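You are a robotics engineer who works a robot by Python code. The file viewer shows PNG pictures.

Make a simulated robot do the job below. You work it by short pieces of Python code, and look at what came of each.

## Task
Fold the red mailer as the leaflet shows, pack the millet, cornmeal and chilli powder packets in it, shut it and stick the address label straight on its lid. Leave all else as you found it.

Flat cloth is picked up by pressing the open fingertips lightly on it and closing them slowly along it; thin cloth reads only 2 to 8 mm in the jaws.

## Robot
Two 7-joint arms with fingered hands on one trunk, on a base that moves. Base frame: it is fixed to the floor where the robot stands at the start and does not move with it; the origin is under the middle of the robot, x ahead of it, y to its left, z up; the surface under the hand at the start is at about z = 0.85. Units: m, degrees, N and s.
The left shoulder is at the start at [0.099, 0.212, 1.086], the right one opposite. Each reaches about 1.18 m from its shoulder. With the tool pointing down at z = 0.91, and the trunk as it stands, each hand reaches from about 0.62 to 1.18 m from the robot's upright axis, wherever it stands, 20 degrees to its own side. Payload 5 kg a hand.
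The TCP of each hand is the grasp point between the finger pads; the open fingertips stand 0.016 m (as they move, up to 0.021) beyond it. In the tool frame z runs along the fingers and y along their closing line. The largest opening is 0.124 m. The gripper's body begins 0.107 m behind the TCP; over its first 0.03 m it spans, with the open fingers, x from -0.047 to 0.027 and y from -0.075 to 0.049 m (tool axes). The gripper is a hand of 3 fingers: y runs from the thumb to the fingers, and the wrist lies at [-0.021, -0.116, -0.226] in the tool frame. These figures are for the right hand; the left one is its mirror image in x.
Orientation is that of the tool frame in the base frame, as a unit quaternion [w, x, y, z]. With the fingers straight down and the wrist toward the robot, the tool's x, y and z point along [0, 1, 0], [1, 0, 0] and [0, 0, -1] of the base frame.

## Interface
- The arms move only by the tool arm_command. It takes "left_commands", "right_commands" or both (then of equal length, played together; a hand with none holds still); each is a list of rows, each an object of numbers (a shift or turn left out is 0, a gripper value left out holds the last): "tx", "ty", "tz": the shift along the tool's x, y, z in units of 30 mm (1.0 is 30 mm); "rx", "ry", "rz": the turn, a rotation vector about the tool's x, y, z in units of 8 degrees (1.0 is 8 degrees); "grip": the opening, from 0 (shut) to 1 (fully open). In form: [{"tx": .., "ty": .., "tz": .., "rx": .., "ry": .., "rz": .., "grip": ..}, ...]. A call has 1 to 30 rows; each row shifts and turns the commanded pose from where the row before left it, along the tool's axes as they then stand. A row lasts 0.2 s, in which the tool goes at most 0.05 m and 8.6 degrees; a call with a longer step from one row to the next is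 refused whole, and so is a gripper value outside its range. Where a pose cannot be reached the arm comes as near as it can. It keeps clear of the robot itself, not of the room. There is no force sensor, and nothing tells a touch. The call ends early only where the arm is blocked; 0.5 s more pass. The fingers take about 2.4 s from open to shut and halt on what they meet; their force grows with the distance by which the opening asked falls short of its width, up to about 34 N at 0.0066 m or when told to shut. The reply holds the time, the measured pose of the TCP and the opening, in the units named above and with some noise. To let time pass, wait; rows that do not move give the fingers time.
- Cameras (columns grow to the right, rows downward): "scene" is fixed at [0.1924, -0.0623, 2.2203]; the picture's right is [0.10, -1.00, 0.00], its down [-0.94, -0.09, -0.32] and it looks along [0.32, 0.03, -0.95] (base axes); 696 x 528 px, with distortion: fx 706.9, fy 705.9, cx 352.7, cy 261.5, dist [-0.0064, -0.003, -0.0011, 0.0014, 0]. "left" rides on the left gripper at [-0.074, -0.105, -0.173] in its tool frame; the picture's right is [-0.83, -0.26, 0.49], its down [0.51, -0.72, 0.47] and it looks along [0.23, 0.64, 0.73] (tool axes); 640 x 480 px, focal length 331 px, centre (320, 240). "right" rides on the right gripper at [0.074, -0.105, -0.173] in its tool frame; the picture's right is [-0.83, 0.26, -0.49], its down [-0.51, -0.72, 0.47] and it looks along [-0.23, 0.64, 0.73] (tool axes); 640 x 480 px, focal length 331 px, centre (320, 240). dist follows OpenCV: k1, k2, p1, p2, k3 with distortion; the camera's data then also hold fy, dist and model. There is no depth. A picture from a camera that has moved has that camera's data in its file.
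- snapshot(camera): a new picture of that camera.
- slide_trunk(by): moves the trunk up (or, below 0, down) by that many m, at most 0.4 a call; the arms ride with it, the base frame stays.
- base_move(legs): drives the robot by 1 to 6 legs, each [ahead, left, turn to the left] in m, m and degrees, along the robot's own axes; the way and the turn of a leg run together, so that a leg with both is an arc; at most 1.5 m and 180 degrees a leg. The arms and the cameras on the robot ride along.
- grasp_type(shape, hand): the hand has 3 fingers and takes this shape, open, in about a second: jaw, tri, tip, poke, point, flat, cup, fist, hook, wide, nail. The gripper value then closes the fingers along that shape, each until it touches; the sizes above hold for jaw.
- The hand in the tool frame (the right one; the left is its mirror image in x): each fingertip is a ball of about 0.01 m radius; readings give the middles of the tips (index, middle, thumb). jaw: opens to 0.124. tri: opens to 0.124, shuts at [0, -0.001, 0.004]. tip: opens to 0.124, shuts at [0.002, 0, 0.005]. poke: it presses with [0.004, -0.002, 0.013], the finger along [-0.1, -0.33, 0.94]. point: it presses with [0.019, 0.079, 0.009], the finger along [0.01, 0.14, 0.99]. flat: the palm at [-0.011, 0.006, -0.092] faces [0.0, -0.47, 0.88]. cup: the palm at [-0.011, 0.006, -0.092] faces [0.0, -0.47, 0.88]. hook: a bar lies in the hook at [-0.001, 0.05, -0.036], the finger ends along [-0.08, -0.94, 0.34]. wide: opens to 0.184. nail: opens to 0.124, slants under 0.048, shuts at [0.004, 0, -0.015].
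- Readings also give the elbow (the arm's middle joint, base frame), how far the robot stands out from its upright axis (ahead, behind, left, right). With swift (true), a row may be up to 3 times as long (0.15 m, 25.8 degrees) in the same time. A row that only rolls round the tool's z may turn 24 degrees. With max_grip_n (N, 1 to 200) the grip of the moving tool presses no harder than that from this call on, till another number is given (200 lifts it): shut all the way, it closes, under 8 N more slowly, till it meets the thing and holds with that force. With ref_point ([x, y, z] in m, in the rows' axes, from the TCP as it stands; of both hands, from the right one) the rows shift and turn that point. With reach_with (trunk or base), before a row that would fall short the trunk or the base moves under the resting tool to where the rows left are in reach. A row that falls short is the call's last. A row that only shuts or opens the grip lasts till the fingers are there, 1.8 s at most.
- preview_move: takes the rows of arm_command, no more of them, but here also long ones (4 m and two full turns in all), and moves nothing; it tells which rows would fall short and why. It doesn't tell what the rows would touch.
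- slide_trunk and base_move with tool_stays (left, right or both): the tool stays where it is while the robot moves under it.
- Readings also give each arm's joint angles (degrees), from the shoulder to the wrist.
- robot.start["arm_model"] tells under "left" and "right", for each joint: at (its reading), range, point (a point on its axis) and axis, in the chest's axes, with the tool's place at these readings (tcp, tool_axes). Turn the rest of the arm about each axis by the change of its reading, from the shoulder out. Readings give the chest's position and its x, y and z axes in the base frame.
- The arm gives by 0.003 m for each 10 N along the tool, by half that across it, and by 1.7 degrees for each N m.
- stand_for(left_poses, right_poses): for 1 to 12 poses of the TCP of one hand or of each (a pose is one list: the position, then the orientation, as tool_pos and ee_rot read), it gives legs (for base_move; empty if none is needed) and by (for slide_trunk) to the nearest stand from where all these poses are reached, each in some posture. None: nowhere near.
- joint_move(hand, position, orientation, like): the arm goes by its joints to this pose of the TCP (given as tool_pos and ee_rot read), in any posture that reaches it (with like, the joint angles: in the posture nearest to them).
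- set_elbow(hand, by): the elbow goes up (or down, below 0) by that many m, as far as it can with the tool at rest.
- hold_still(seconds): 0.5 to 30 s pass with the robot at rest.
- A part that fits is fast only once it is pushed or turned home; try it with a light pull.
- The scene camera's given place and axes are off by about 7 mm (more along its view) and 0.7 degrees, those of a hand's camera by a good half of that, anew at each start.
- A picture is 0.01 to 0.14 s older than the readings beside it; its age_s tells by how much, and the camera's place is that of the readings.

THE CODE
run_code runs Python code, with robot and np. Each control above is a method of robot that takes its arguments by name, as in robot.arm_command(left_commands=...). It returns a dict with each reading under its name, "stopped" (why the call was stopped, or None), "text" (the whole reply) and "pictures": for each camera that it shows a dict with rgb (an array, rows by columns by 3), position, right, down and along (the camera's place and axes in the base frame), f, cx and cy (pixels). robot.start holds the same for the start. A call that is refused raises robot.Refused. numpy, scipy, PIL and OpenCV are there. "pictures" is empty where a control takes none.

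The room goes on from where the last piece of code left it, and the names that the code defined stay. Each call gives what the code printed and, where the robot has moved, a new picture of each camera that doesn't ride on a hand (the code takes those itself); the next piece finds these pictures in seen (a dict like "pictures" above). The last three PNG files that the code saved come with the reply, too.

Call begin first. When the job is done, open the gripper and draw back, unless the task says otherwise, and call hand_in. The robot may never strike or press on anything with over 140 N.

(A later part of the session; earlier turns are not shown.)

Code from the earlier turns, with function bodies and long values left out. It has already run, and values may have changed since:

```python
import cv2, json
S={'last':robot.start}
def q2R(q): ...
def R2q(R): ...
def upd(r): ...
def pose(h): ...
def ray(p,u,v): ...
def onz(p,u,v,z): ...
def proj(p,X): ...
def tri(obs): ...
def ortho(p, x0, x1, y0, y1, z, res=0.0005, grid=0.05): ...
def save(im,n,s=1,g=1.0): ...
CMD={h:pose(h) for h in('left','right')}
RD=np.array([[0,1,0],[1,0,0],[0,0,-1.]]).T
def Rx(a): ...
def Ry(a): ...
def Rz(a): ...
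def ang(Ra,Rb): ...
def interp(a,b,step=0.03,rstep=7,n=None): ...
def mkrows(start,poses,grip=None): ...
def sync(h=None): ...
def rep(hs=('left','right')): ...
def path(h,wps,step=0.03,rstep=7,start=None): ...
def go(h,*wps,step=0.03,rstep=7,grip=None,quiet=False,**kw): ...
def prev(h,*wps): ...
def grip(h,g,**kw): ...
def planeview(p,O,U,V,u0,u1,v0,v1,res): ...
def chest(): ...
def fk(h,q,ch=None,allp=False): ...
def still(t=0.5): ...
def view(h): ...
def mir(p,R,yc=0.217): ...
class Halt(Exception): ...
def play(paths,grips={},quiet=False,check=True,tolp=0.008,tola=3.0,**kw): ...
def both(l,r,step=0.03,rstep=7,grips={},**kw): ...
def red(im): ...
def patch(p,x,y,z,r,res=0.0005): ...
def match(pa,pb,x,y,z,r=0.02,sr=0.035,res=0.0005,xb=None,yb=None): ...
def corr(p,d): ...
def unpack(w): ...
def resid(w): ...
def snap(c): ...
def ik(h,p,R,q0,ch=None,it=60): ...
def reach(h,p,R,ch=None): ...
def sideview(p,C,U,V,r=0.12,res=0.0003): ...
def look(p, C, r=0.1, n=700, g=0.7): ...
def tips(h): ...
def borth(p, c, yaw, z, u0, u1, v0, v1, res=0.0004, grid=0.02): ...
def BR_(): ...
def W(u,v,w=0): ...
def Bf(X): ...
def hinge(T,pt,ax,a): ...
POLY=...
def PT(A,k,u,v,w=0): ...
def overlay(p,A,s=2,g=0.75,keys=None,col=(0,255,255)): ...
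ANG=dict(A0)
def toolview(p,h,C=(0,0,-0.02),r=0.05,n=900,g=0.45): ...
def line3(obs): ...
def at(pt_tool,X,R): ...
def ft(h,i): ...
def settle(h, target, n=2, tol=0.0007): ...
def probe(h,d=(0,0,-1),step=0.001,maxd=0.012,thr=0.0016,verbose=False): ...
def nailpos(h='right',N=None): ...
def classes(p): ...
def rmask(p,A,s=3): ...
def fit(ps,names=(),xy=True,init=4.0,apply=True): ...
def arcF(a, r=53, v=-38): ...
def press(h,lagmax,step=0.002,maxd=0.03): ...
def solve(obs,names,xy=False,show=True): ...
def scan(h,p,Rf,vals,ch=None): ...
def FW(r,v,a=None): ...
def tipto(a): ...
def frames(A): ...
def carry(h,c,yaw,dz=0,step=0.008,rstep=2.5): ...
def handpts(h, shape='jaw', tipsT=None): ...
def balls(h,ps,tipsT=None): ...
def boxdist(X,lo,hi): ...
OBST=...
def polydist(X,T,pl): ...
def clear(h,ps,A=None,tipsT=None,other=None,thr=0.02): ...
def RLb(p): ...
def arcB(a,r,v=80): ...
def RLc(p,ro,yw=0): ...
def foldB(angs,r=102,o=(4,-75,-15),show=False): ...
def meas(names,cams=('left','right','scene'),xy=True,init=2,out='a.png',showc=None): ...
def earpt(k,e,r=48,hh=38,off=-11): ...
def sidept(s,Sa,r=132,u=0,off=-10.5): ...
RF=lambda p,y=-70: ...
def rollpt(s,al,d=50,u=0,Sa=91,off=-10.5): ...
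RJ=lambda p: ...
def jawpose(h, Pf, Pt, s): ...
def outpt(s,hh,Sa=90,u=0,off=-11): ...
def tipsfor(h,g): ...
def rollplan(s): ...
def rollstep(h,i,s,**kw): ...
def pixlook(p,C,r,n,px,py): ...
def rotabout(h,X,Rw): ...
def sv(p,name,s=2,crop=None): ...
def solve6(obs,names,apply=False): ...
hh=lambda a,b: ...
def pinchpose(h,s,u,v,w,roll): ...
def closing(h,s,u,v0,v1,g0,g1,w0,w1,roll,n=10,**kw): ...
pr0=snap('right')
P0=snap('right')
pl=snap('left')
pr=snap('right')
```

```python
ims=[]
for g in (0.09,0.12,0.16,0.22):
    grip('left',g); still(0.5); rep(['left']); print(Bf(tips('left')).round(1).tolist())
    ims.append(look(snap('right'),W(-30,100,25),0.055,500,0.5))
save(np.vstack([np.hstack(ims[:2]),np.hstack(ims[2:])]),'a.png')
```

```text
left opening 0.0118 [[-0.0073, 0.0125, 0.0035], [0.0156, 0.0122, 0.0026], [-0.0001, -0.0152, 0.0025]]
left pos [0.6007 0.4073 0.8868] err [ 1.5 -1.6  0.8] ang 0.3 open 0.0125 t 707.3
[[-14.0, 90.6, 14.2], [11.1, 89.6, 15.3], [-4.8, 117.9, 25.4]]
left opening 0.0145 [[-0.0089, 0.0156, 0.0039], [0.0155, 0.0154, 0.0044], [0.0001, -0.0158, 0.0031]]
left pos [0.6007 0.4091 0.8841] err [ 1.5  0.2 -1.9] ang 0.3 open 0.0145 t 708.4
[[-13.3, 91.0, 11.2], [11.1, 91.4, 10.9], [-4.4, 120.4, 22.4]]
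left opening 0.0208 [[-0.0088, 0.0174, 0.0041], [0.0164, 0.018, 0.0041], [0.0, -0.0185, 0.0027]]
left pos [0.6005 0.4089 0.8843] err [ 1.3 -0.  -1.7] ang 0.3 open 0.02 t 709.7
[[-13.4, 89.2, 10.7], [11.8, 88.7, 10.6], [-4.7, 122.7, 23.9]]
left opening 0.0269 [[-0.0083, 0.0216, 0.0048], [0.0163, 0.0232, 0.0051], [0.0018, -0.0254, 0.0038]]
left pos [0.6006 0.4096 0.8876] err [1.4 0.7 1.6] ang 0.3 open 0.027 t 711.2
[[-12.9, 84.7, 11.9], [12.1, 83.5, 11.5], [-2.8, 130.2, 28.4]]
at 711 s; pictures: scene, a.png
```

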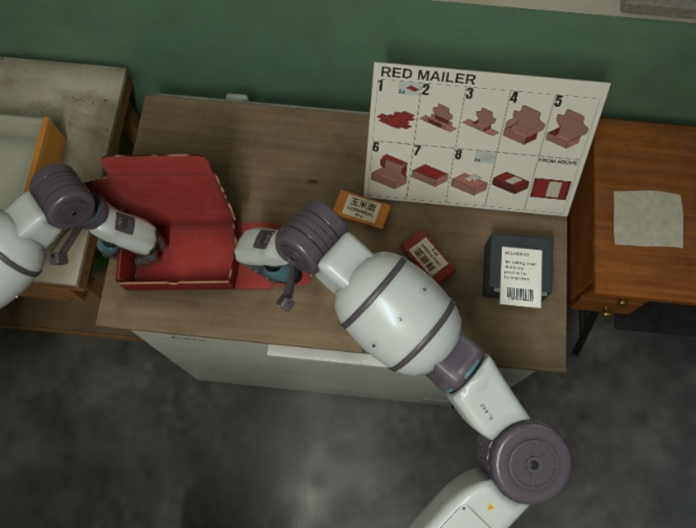

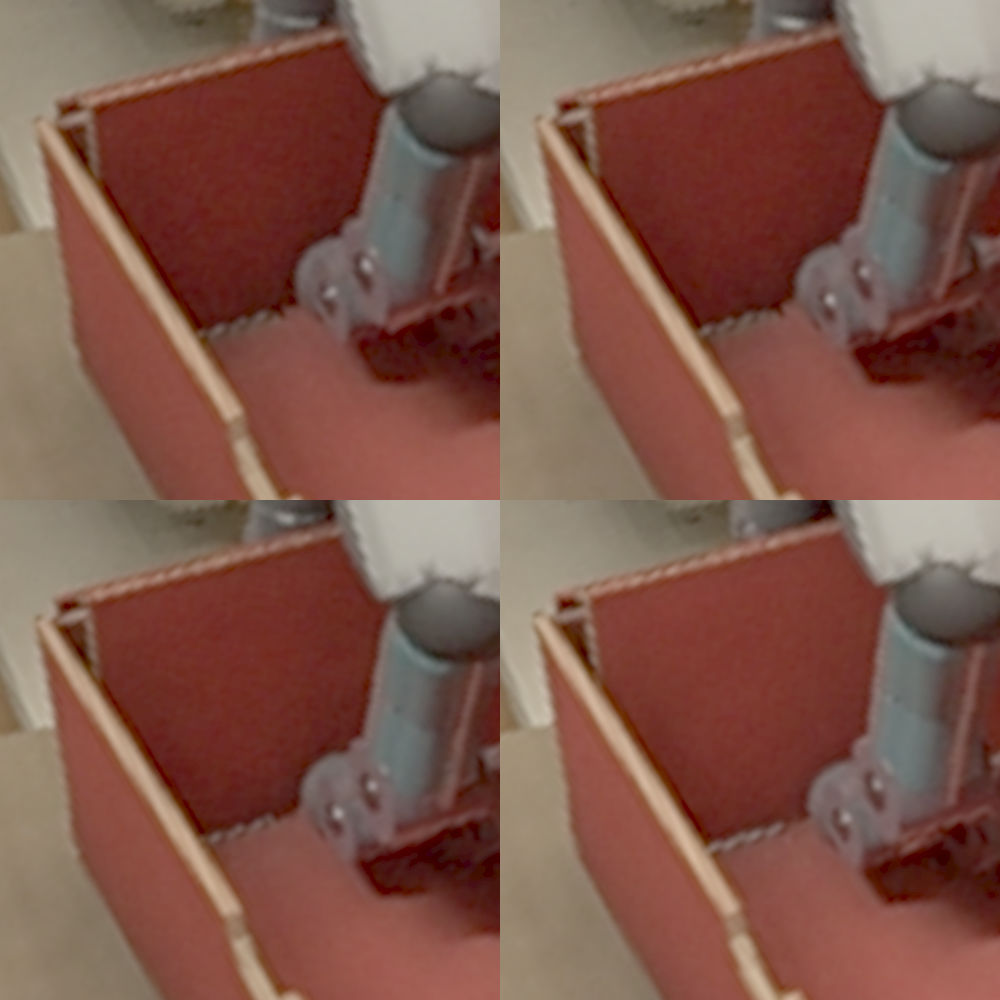

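```python
go('left',pinchpose('left',1,-6,104.5,30,14),step=0.003,rstep=2)
ims=[look(snap('right'),W(-30,100,25),0.055,600,0.5)]
closing('left',1,-6,104.5,100,0.22,0.32,30,31,14,n=5); print(Bf(tips('left')).round(1).tolist())
ims.append(look(snap('right'),W(-30,100,25),0.055,600,0.5))
save(np.hstack(ims),'a.png')
```

```text
left pos [0.6022 0.4097 0.8932] err [ 3.   0.8 -0.8] ang 0.2 open 0.0262 t 712.4
left pos [0.6007 0.4044 0.8945] err [ 1.  -0.1 -0.5] ang 0.3 open 0.0371 t 714.0
[[-14.1, 72.8, 17.9], [10.6, 73.0, 18.2], [-4.6, 130.0, 34.9]]
at 714 s; pictures: scene, a.png
```

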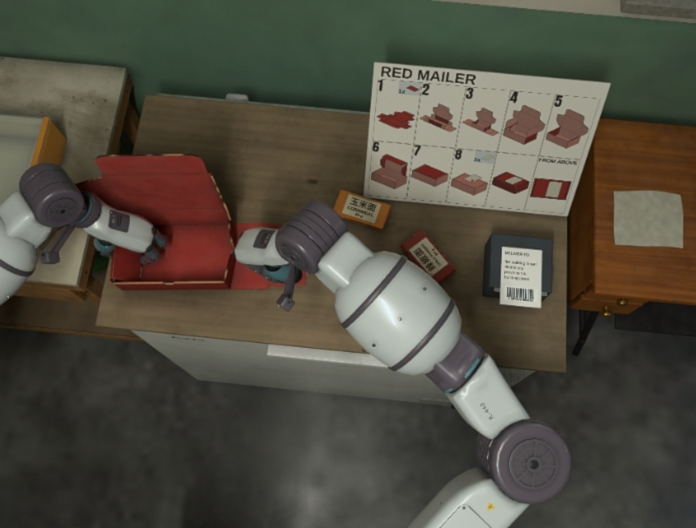

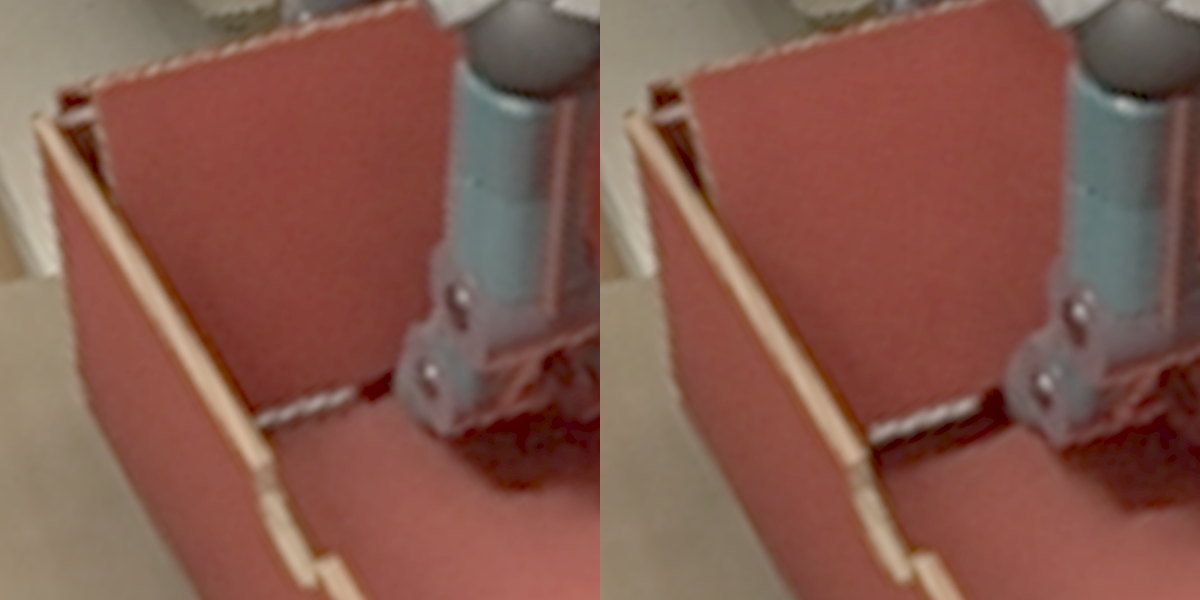

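```python
ANG['Ml']=70; ANG['Il']=88
PP=meas([],cams=('left','right','scene'),xy=True,init=2,out='a.png')
POKE=np.array([0.004,0.002,0.004])
print(S['last']['right_fingertips'])
for ul in (-6,12):
  PLp=pinchpose('left',1,ul,104.5,30,8)
  print('left',clear('left',PLp,{'Ml':90,'Il':90,'Sl':90},tipsfor('left',0.06),thr=0.02))
  for yaw in (30,50,70,90):
    for pit in (0,20,35):
      for rl in (0,20):
        R=BR_()@Ry(-rl)@Rz(yaw)@Ry(-pit)@RD
        P=at(POKE,W(-48,103,83),R)
        print(ul,yaw,pit,rl,clear('right',P,{'Ml':90,'Il':90,'Sl':90},other=(PLp,tipsfor('left',0.06)),thr=0.005),'%.3f %.0f'%reach('right',*P)[1:])
```

```text
box [0.6169 0.3129] yaw 4.96 {}
[[0.005, 0.0011, 0.0035], [-0.0127, -0.0034, -0.0566], [0.0087, -0.004, -0.05]]
left FEl:-4(thumb2) Sl:-2(thumb2) Il:-1(index2) BEl:3(thumb2) Ml:8(thumb2) base:13(index2) board:14(index2)
-6 30 0 0 hand:-25(middle1/palm) Ml:2(index2) Il:2(index2) Sl:3(index2) 0.000 38
-6 30 0 20 hand:-3(middle1/palm) Ml:2(index2) Il:2(index2) Sl:2(index2) FEl:5(index2) 0.000 34
-6 30 20 0 hand:-9(middle1/palm) Ml:2(index2) Il:2(index2) Sl:2(index2) 0.000 33
-6 30 20 20 Ml:1(index2) Il:1(index2) Sl:2(index2) FEl:5(index2) hand:8(middle1/palm) 0.000 26
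-6 30 35 0 hand:0(middle1/palm) Ml:1(index2) Il:2(index2) Sl:2(index2) FEl:5(index2) 0.000 27
-6 30 35 20 Ml:1(index2) Il:1(index2) Sl:2(index2) FEl:4(index2) hand:17(middle1/palm) 0.000 24
-6 50 0 0 hand:-28(palm/palm) Ml:2(index2) Il:2(index2) Sl:3(index2) 0.000 41
-6 50 0 20 hand:-9(middle1/thumb1) Ml:2(index2) Il:2(index2) Sl:2(index2) FEl:5(index2) 0.000 37
-6 50 20 0 hand:-9(middle1/palm) Ml:2(index2) Il:2(index2) Sl:3(index2) 0.000 38
-6 50 20 20 Ml:1(index2) Il:1(index2) Sl:2(index2) FEl:5(index2) hand:8(middle1/thumb1) 0.000 30
-6 50 35 0 hand:-2(middle1/palm) Ml:1(index2) Il:2(index2) Sl:2(index2) FEl:5(index2) 0.000 33
-6 50 35 20 Ml:1(index2) Il:1(index2) Sl:2(index2) FEl:4(index2) hand:15(middle1/palm) 0.000 28
-6 70 0 0 hand:-21(middle1/thumb1) Ml:2(index2) Il:2(index2) Sl:3(index2) 0.000 40
-6 70 0 20 hand:-5(middle1/thumb1) Ml:2(index2) Il:2(index2) Sl:3(index2) 0.000 42
-6 70 20 0 hand:-9(middle1/thumb1) Ml:2(index2) Il:2(index2) Sl:3(index2) 0.000 47
-6 70 20 20 Ml:1(index2) Il:1(index2) Sl:2(index2) FEl:5(index2) hand:6(middle1/thumb1) 0.000 37
-6 70 35 0 hand:-4(middle1/palm) Ml:1(index2) Il:1(index2) Sl:2(index2) FEl:5(index2) 0.000 43
-6 70 35 20 Ml:1(index2) Il:1(index2) Sl:2(index2) FEl:5(index2) hand:16(middle1/palm) 0.000 37
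-6 90 0 0 hand:-8(middle2/thumb1) Ml:2(index2) Il:2(index2) Sl:3(index2) 0.000 36
-6 90 0 20 Ml:2(index2) Il:2(index2) Sl:3(index2) hand:7(middle1/thumb1) 0.000 41
-6 90 20 0 hand:-8(middle1/thumb1) Ml:2(index2) Il:2(index2) Sl:3(index2) 0.000 42
-6 90 20 20 Ml:1(index2) Il:1(index2) Sl:3(index2) hand:10(middle1/thumb1) 0.000 47
-6 90 35 0 hand:-8(middle2/palm) Ml:1(index2) Il:1(index2) Sl:3(index2) 0.000 43
-6 90 35 20 Ml:1(index2) Il:1(index2) Sl:2(index2) FEl:5(index2) hand:9(middle2/palm) 0.000 47
left BEl:-3(thumb2) Sl:-2(thumb2) Il:-1(index2) Ml:8(thumb2) FEl:8(thumb2) base:13(index2) board:14(index2)
12 30 0 0 hand:-12(palm/palm) Ml:2(index2) Il:2(index2) Sl:3(index2) 0.000 38
12 30 0 20 Ml:2(index2) Il:2(index2) Sl:2(index2) FEl:5(index2) hand:10(middle1/thumb1) 0.000 34
12 30 20 0 Ml:2(index2) Il:2(index2) Sl:2(index2) hand:8(middle1/palm) 0.000 33
12 30 20 20 Ml:1(index2) Il:1(index2) Sl:2(index2) FEl:5(index2) hand:24(middle1/palm) 0.000 26
12 30 35 0 Ml:1(index2) Il:2(index2) Sl:2(index2) FEl:5(index2) hand:16(middle1/palm) 0.000 27
12 30 35 20 Ml:1(index2) Il:1(index2) Sl:2(index2) FEl:4(index2) hand:35(middle1/palm) 0.000 24
12 50 0 0 hand:-11(palm/palm) Ml:2(index2) Il:2(index2) Sl:3(index2) 0.000 41
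12 50 0 20 Ml:2(index2) Il:2(index2) Sl:2(index2) FEl:5(index2) hand:7(middle1/thumb1) 0.000 37
12 50 20 0 Ml:2(index2) Il:2(index2) Sl:3(index2) hand:8(middle1/thumb1) 0.000 38
12 50 20 20 Ml:1(index2) Il:1(index2) Sl:2(index2) FEl:5(index2) hand:23(middle1/thumb1) 0.000 30
12 50 35 0 Ml:1(index2) Il:2(index2) Sl:2(index2) FEl:5(index2) hand:15(middle1/palm) 0.000 33
12 50 35 20 Ml:1(index2) Il:1(index2) Sl:2(index2) FEl:4(index2) hand:33(middle1/palm) 0.000 28
12 70 0 0 hand:-4(middle1/thumb1) Ml:2(index2) Il:2(index2) Sl:3(index2) 0.000 40
12 70 0 20 Ml:2(index2) Il:2(index2) Sl:3(index2) hand:13(middle1/thumb1) 0.000 42
12 70 20 0 Ml:2(index2) Il:2(index2) Sl:3(index2) hand:6(middle1/thumb1) 0.000 47
12 70 20 20 Ml:1(index2) Il:1(index2) Sl:2(index2) FEl:5(index2) hand:23(middle1/thumb1) 0.000 37
12 70 35 0 Ml:1(index2) Il:1(index2) Sl:2(index2) FEl:5(index2) hand:13(middle1/palm) 0.000 43
12 70 35 20 Ml:1(index2) Il:1(index2) Sl:2(index2) FEl:5(index2) hand:33(middle1/thumb1) 0.000 37
12 90 0 0 Ml:2(index2) Il:2(index2) hand:3(palm/wrist) Sl:3(index2) 0.000 36
12 90 0 20 Ml:2(index2) Il:2(index2) Sl:3(index2) hand:11(palm/cam) 0.000 41
12 90 20 0 Ml:2(index2) Il:2(index2) Sl:3(index2) hand:9(middle1/thumb1) 0.000 42
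12 90 20 20 Ml:1(index2) Il:1(index2) Sl:3(index2) hand:27(middle1/thumb1) 0.000 47
12 90 35 0 Ml:1(index2) Il:1(index2) Sl:3(index2) hand:9(middle2/palm) 0.000 43
12 90 35 20 Ml:1(index2) Il:1(index2) Sl:2(index2) FEl:5(index2) hand:26(middle2/palm) 0.000 47
at 714 s; pictures: a.png
```

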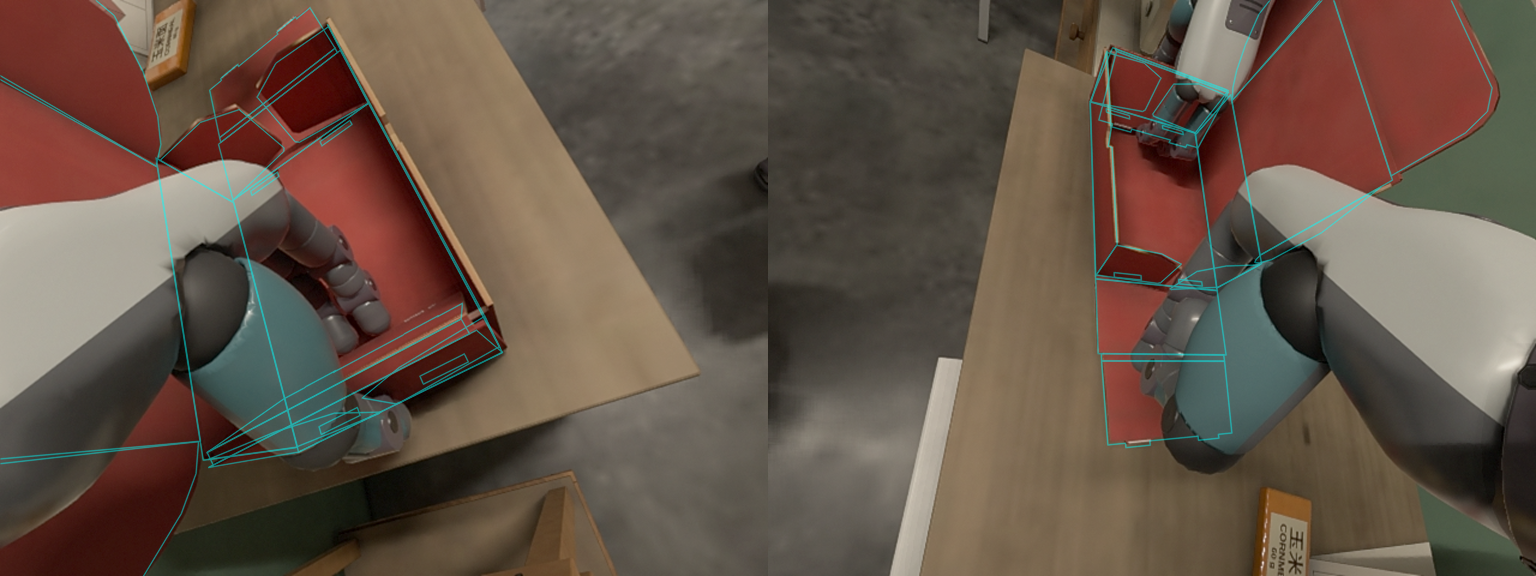

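```python
def clr(h,ps,A=None,tipsT=None,other=None):
    X,r,N=balls(h,ps,tipsT); out={}
    for k,(lo,hi) in OBST.items():
        d=boxdist(X,lo,hi)-r; i=d.argmin(); out[k]=(d[i],N[i])
    O_=np.array([0.777,-0.046,0.865]); Vv=np.array([0.148,0,0.261])/0.3; q=X-O_; a=np.clip(q@Vv,0,0.3); b=np.clip(-q[:,1],0,0.42); d=np.linalg.norm(q-a[:,None]*Vv-b[:,None]*np.array([0,-1,0]),axis=1)-r; out['leaflet']=(d.min(),N[d.argmin()])
    T=frames({**ANG,**(A or {})})
    for k,pl in POLY.items():
        if '_' in k: continue
        d=polydist(X,T[k],pl)-r; i=d.argmin(); out[k]=(d[i],N[i])
    if other is not None:
        Y,s,M_=balls('left' if h=='right' else 'right',*other); d=np.linalg.norm(X[:,None]-Y[None],axis=2)-r[:,None]-s[None]; i,j=np.unravel_index(d.argmin(),d.shape); out['hand']=(d[i,j],N[i]+'/'+M_[j])
    return out
def chk(h,wps,A=None,tipsT=None,thr=0.025,other=True,start=None):
    o='left' if h=='right' else 'right'; best={}
    ps_=path(h,wps,0.012,5,start=start)
    for i,P in enumerate(ps_):
        for k,v in clr(h,P,A,tipsT,(CMD[o],) if other is True else other).items():
            if k not in best or v[0]<best[k][0]: best[k]=(v[0],v[1],i)
    print(h,'path n=%d:'%len(ps_),' '.join('%s:%d(%s@%d)'%(k,round(v[0]*1000),v[1],v[2]) for k,v in sorted(best.items(),key=lambda kv:kv[1][0]) if v[0]<thr or k=='hand'))
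    return min(v[0] for v in best.values())
go('left',pinchpose('left',1,10,96,31,12),step=0.004,rstep=2.5,quiet=True)
closing('left',1,10,96,104.5,0.32,0.0,31,30,12,n=12,max_grip_n=10); still(0.5)
print(Bf(tips('left')).round(1))
ANG.update(Ml=88,Il=92,Sl=89)
Rp=BR_()@Ry(-20)@Rz(50)@Ry(-20)@RD
wp=[at(POKE,W(-110,-190,140),Rp),at(POKE,W(-90,60,130),Rp),at(POKE,W(-45,102,95),Rp)]
if chk('right',wp)>0.008: go('right',*wp,step=0.025)
pl=snap('left'); pr=snap('right'); save(overlay(pl,ANG,2,keys=['Sl','Ml','F','base']),'l.png'); save(overlay(pr,ANG,2,keys=['Sl','Ml','F','base']),'r.png')
```

```text
left pos [0.618  0.4175 0.8931] err [ 0.1 -0.3 -0.9] ang 0.2 open 0.0125 t 718.9
[[  1.5  92.4  22. ]
 [ 25.4  91.7  21.8]
 [ 10.  117.3  29.9]]
right path n=37: Ml:13(index2@36) Il:13(index2@36) Sl:14(index2@36) hand:15(middle1/thumb1@36) FEl:17(index2@36)
right pos [0.565  0.4047 0.963 ] err [ 1.4 -0.8  0.8] ang 0.3 open 0.0 t 724.1
at 724 s; pictures: scene, l.png, r.png
```

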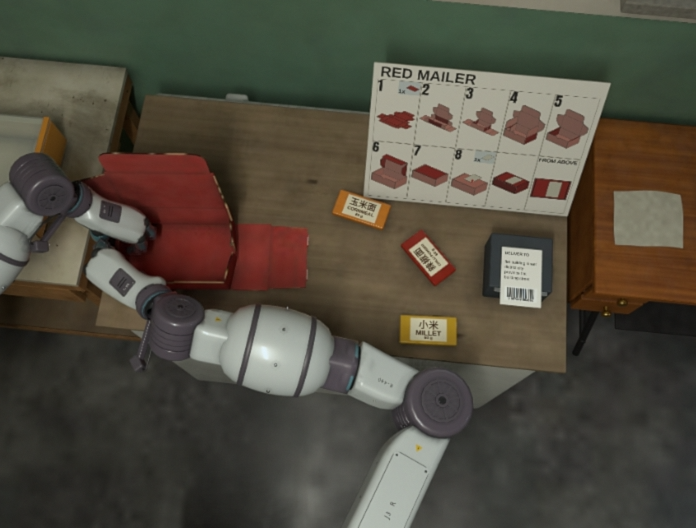

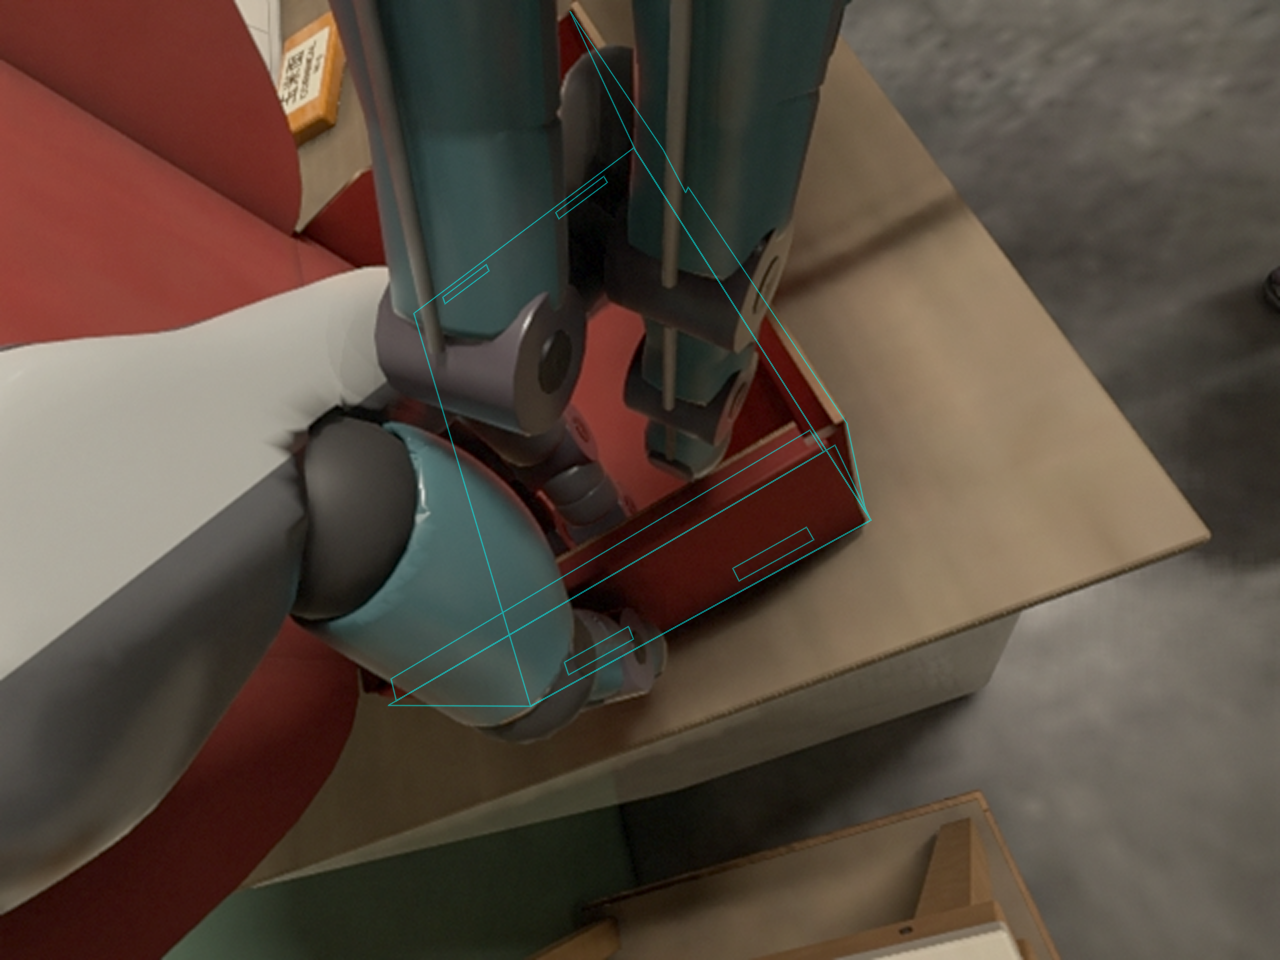

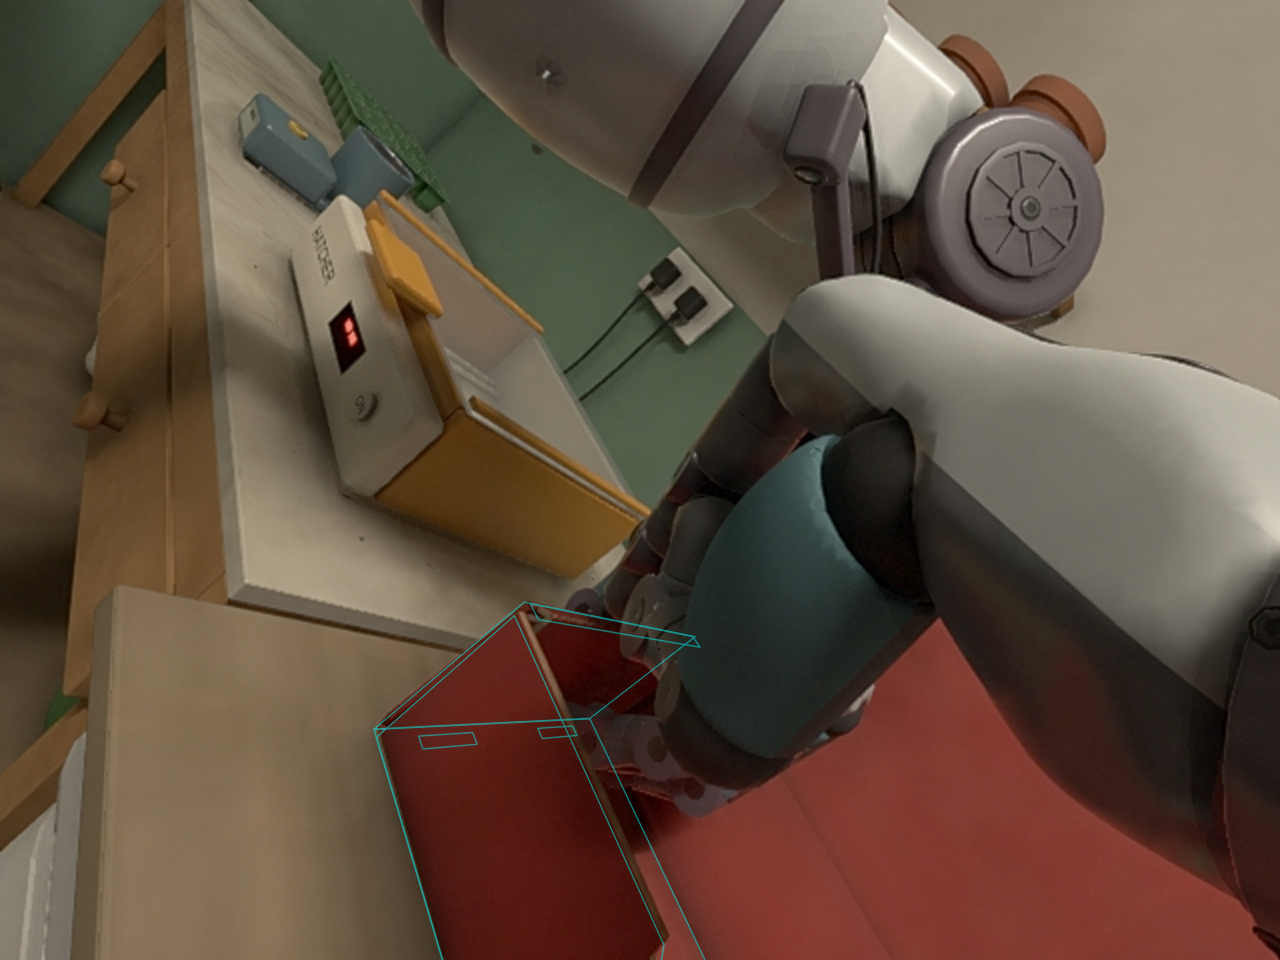

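```python
def zoom(p,cx,cy,r=30,s=12,g=0.55):
    im=p['rgb'][cy-r:cy+r,cx-r:cx+r]; im=(255*(im/255.)**g).astype(np.uint8)
    im=cv2.resize(im,None,fx=s,fy=s,interpolation=cv2.INTER_CUBIC)
    for k in range(0,2*r,10):
        cv2.line(im,(int((k+.5)*s),0),(int((k+.5)*s),8),(255,255,0),1); cv2.putText(im,str(cx-r+k),(int((k+.5)*s)+2,20),0,0.4,(255,255,0),1)
        cv2.line(im,(0,int((k+.5)*s)),(8,int((k+.5)*s)),(255,255,0),1); cv2.putText(im,str(cy-r+k),(10,int((k+.5)*s)+4),0,0.4,(255,255,0),1)
    return im
save(np.hstack([zoom(pl,400,225),zoom(pr,280,310)]),'a.png')
```

```text
at 724 s; pictures: a.png
```

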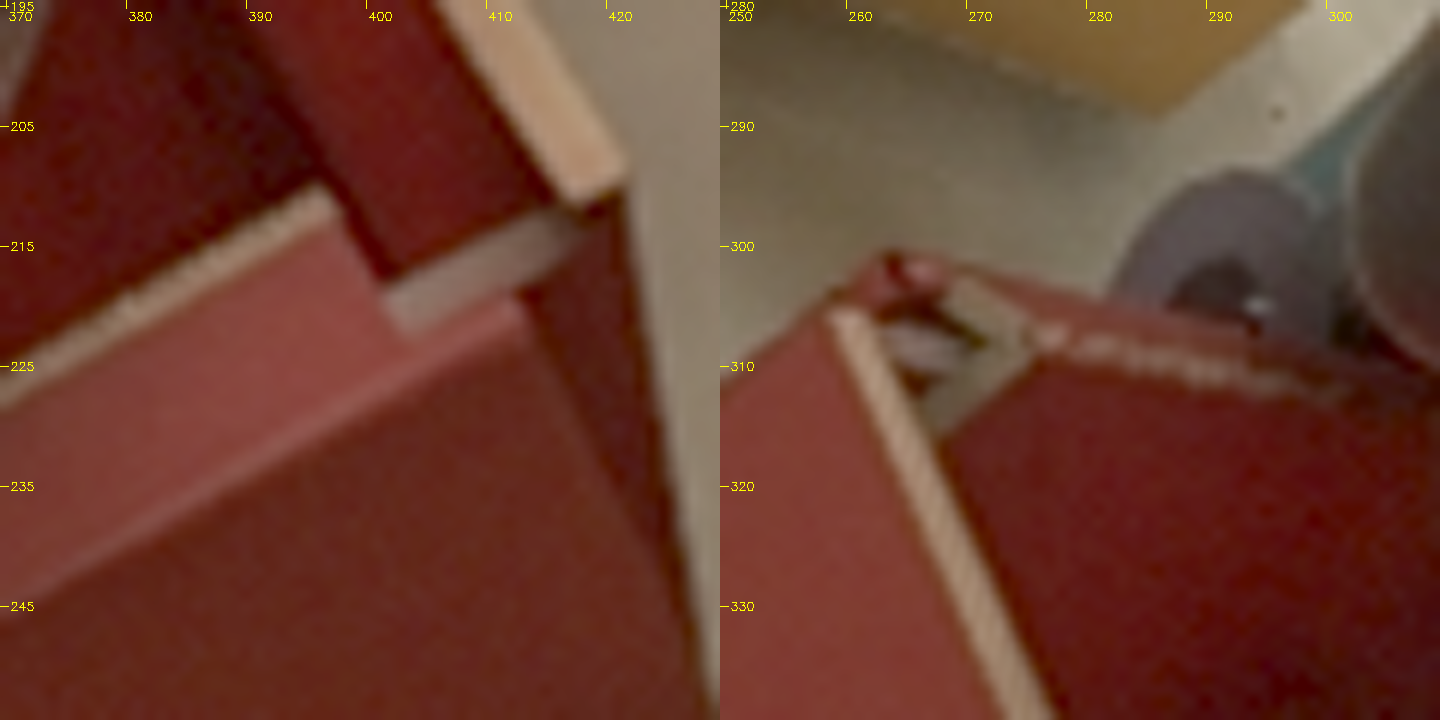

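```python
for n,a,b in (('strip inner top',(397,211.5),(276.5,307)),('strip outer',(403.5,223),(268.5,302)),('outer wall corner',(412,219.5),(264,301.5)),('front wall corner',(419.5,209.5),(260,305.5))):
    X,res=tri([(pl,*a),(pr,*b)]); print(n,Bf(X).round(1),res)
```

```text
strip inner top [-64.8 101.1  76.3] [[0.2, 0.1], [0.1, 0.0]]
strip outer [-64.9 106.9  73.1] [[1.2, 0.5], [0.8, 0.4]]
outer wall corner [-69.  107.2  72.5] [[1.0, 0.4], [0.6, 0.4]]
front wall corner [-74.2 104.2  71.6] [[0.6, 0.3], [0.4, 0.2]]
at 724 s; pictures: none, as the robot has not moved
```

```python
settle('right',at(POKE,W(-45,103,91),Rp))
ims=[]
for w in (87,84,81,78,75):
    go('right',at(POKE,W(-45,103,w),Rp),step=0.002,quiet=True,tolp=0.015,tola=5); still(0.5)
    print(w,Bf(tips('right')[0]).round(1),'ang %.1f'%ang(pose('right')[1],CMD['right'][1]),Bf(tips('left'))[:,2].round(1),S['last']['left_opening'])
    pl=snap('left'); ims.append(zoom(pl,385,230,50,5))
pr=snap('right'); c=proj(pr,W(-65,103,72))[0]; ims.append(zoom(pr,int(c[0]),int(c[1]),25,10))
save(np.vstack([np.hstack(ims[:3]),np.hstack(ims[3:])]),'a.png')
```

```text
87 [-46.  104.4  85.1] ang 0.2 [22.2 23.5 29.7] 0.0116
84 [-46.  103.6  83.1] ang 0.2 [22.2 23.5 29.7] 0.0116
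81 [-46.  102.6  83.2] ang 0.2 [22.3 23.6 29.8] 0.0116
78 [-46.3 102.9  83.7] ang 0.2 [22.3 23.5 29.8] 0.0115
75 [-45.6 102.8  80.7] ang 0.3 [22.3 23.6 29.8] 0.0115
at 733 s; pictures: scene, a.png
```

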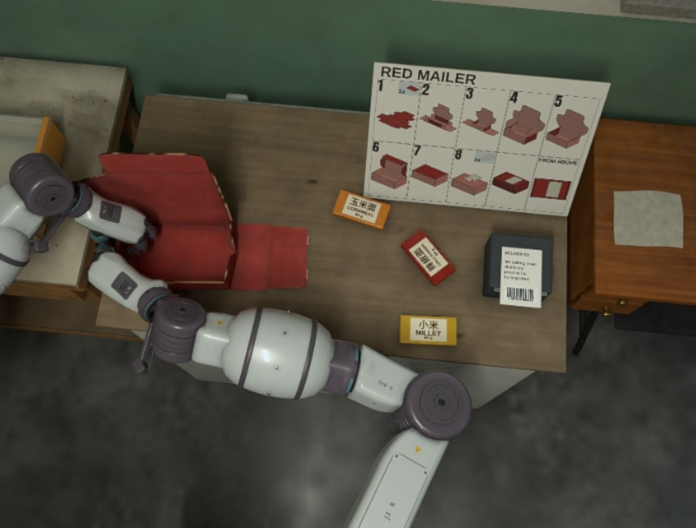

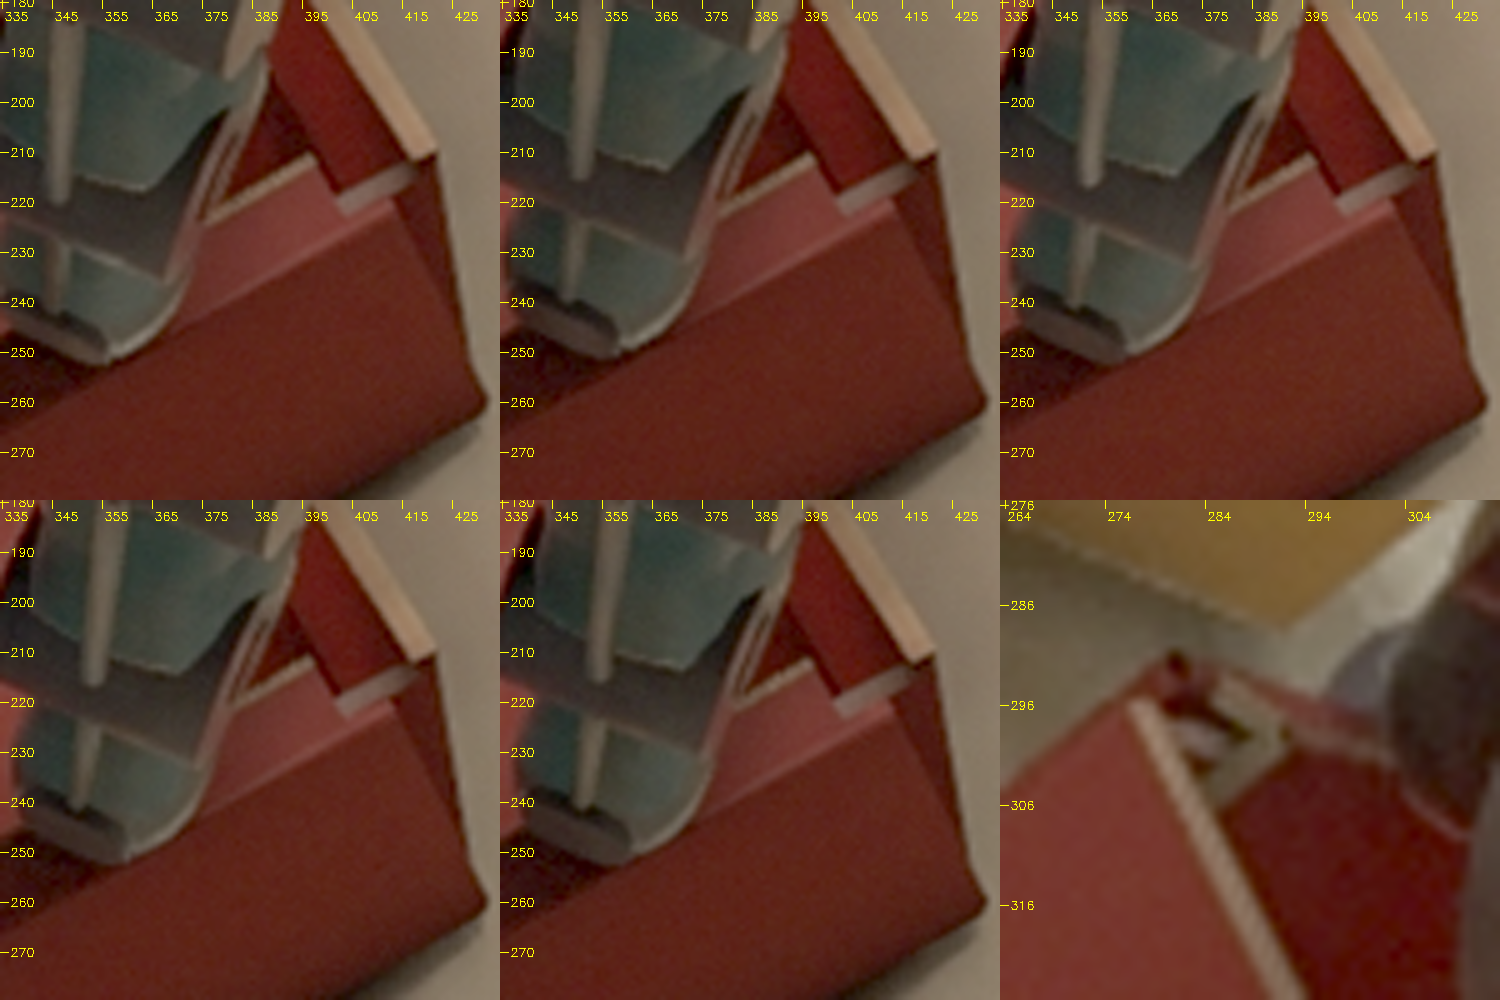

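```python
ims=[]
def two():
    pl=snap('left'); pr=snap('right'); c=proj(pr,W(-65,103,72))[0]
    return np.vstack([zoom(pl,385,220,40,4),zoom(pr,int(c[0])+10,int(c[1])+20,40,4,0.45)])
ims.append(two())
grip('left',0.14); still(0.5); ims.append(two())
grip('left',0.28); still(0.5); ims.append(two())
for w in (79,82):
    go('right',at(POKE,W(-45,103,w),Rp),step=0.001,quiet=True,tolp=0.015,tola=5); still(0.5)
    print(w,Bf(tips('right')[0]).round(1)); ims.append(two())
save(np.hstack(ims),'a.png')
```

```text
left opening 0.0181 [[-0.0081, 0.0181, 0.0041], [0.016, 0.0182, 0.0043], [-0.0004, -0.0195, 0.0028]]
left opening 0.0325 [[-0.0097, 0.0264, 0.0051], [0.0155, 0.0263, 0.0055], [0.0, -0.0279, 0.0039]]
79 [-42.5 105.6  80.7]
82 [-46.  105.4  82.3]
at 740 s; pictures: scene, a.png
```

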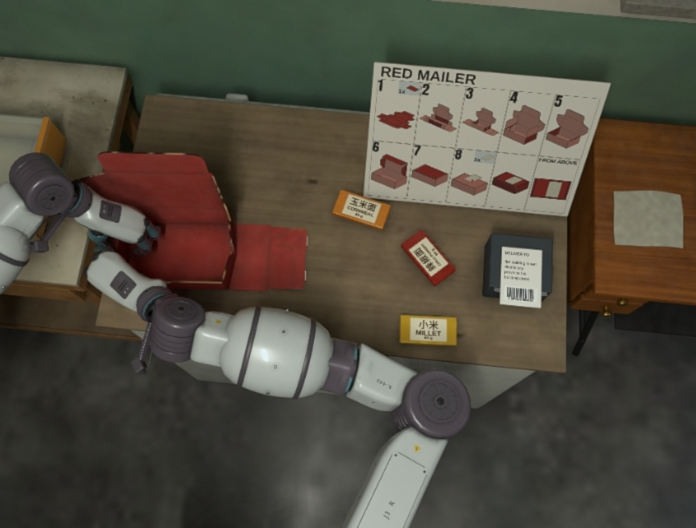

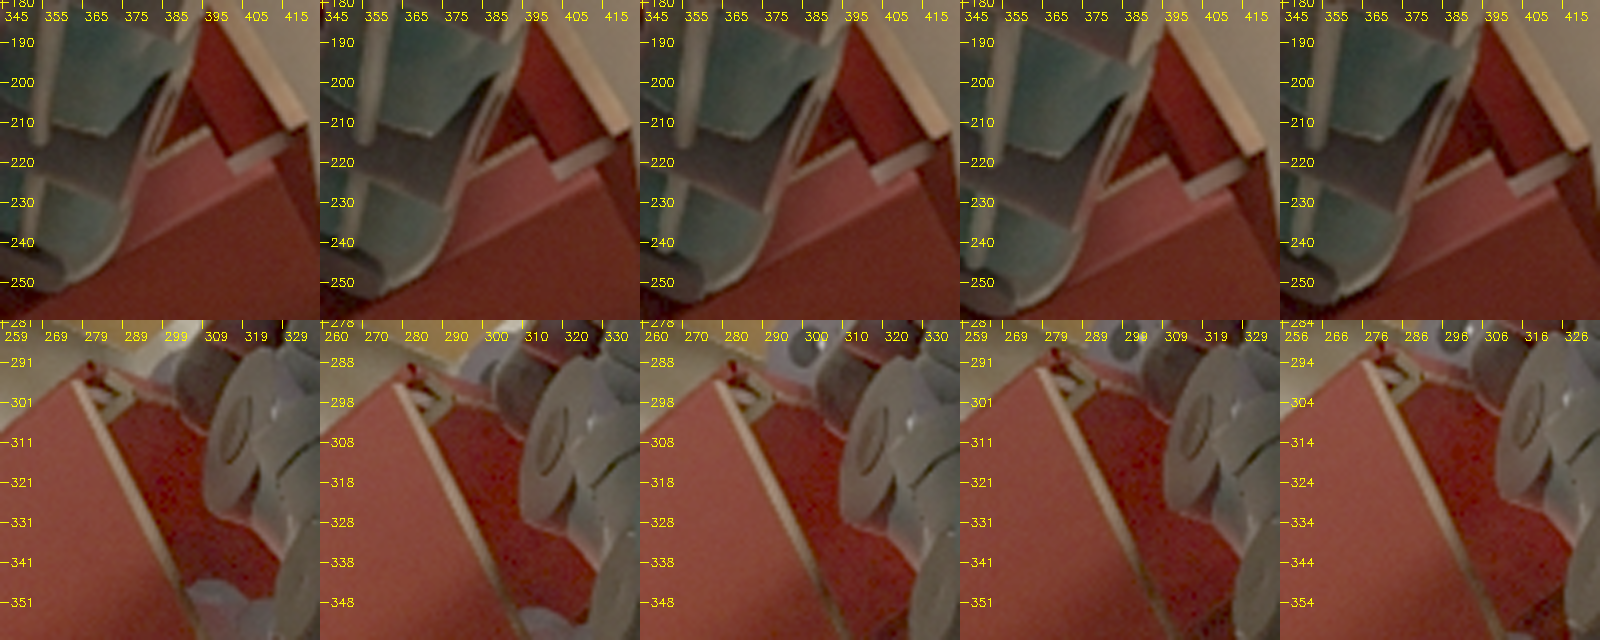

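```python
ims=[]
for w in (85,88,94):
    go('right',at(POKE,W(-45,104,w),Rp),step=0.001 if w<90 else 0.003,quiet=True,tolp=0.015,tola=5); still(0.5)
    print(w,Bf(tips('right')[0]).round(1)); ims.append(two())
save(np.hstack(ims),'a.png')
pl=snap('left'); pr=snap('right'); sv(pl,'l.png',2); sv(pr,'r.png',2)
```

```text
85 [-45.  103.7  83.5]
88 [-46.  103.6  89.1]
94 [-45.4 104.2  95.2]
at 745 s; pictures: scene, a.png, l.png, r.png
```

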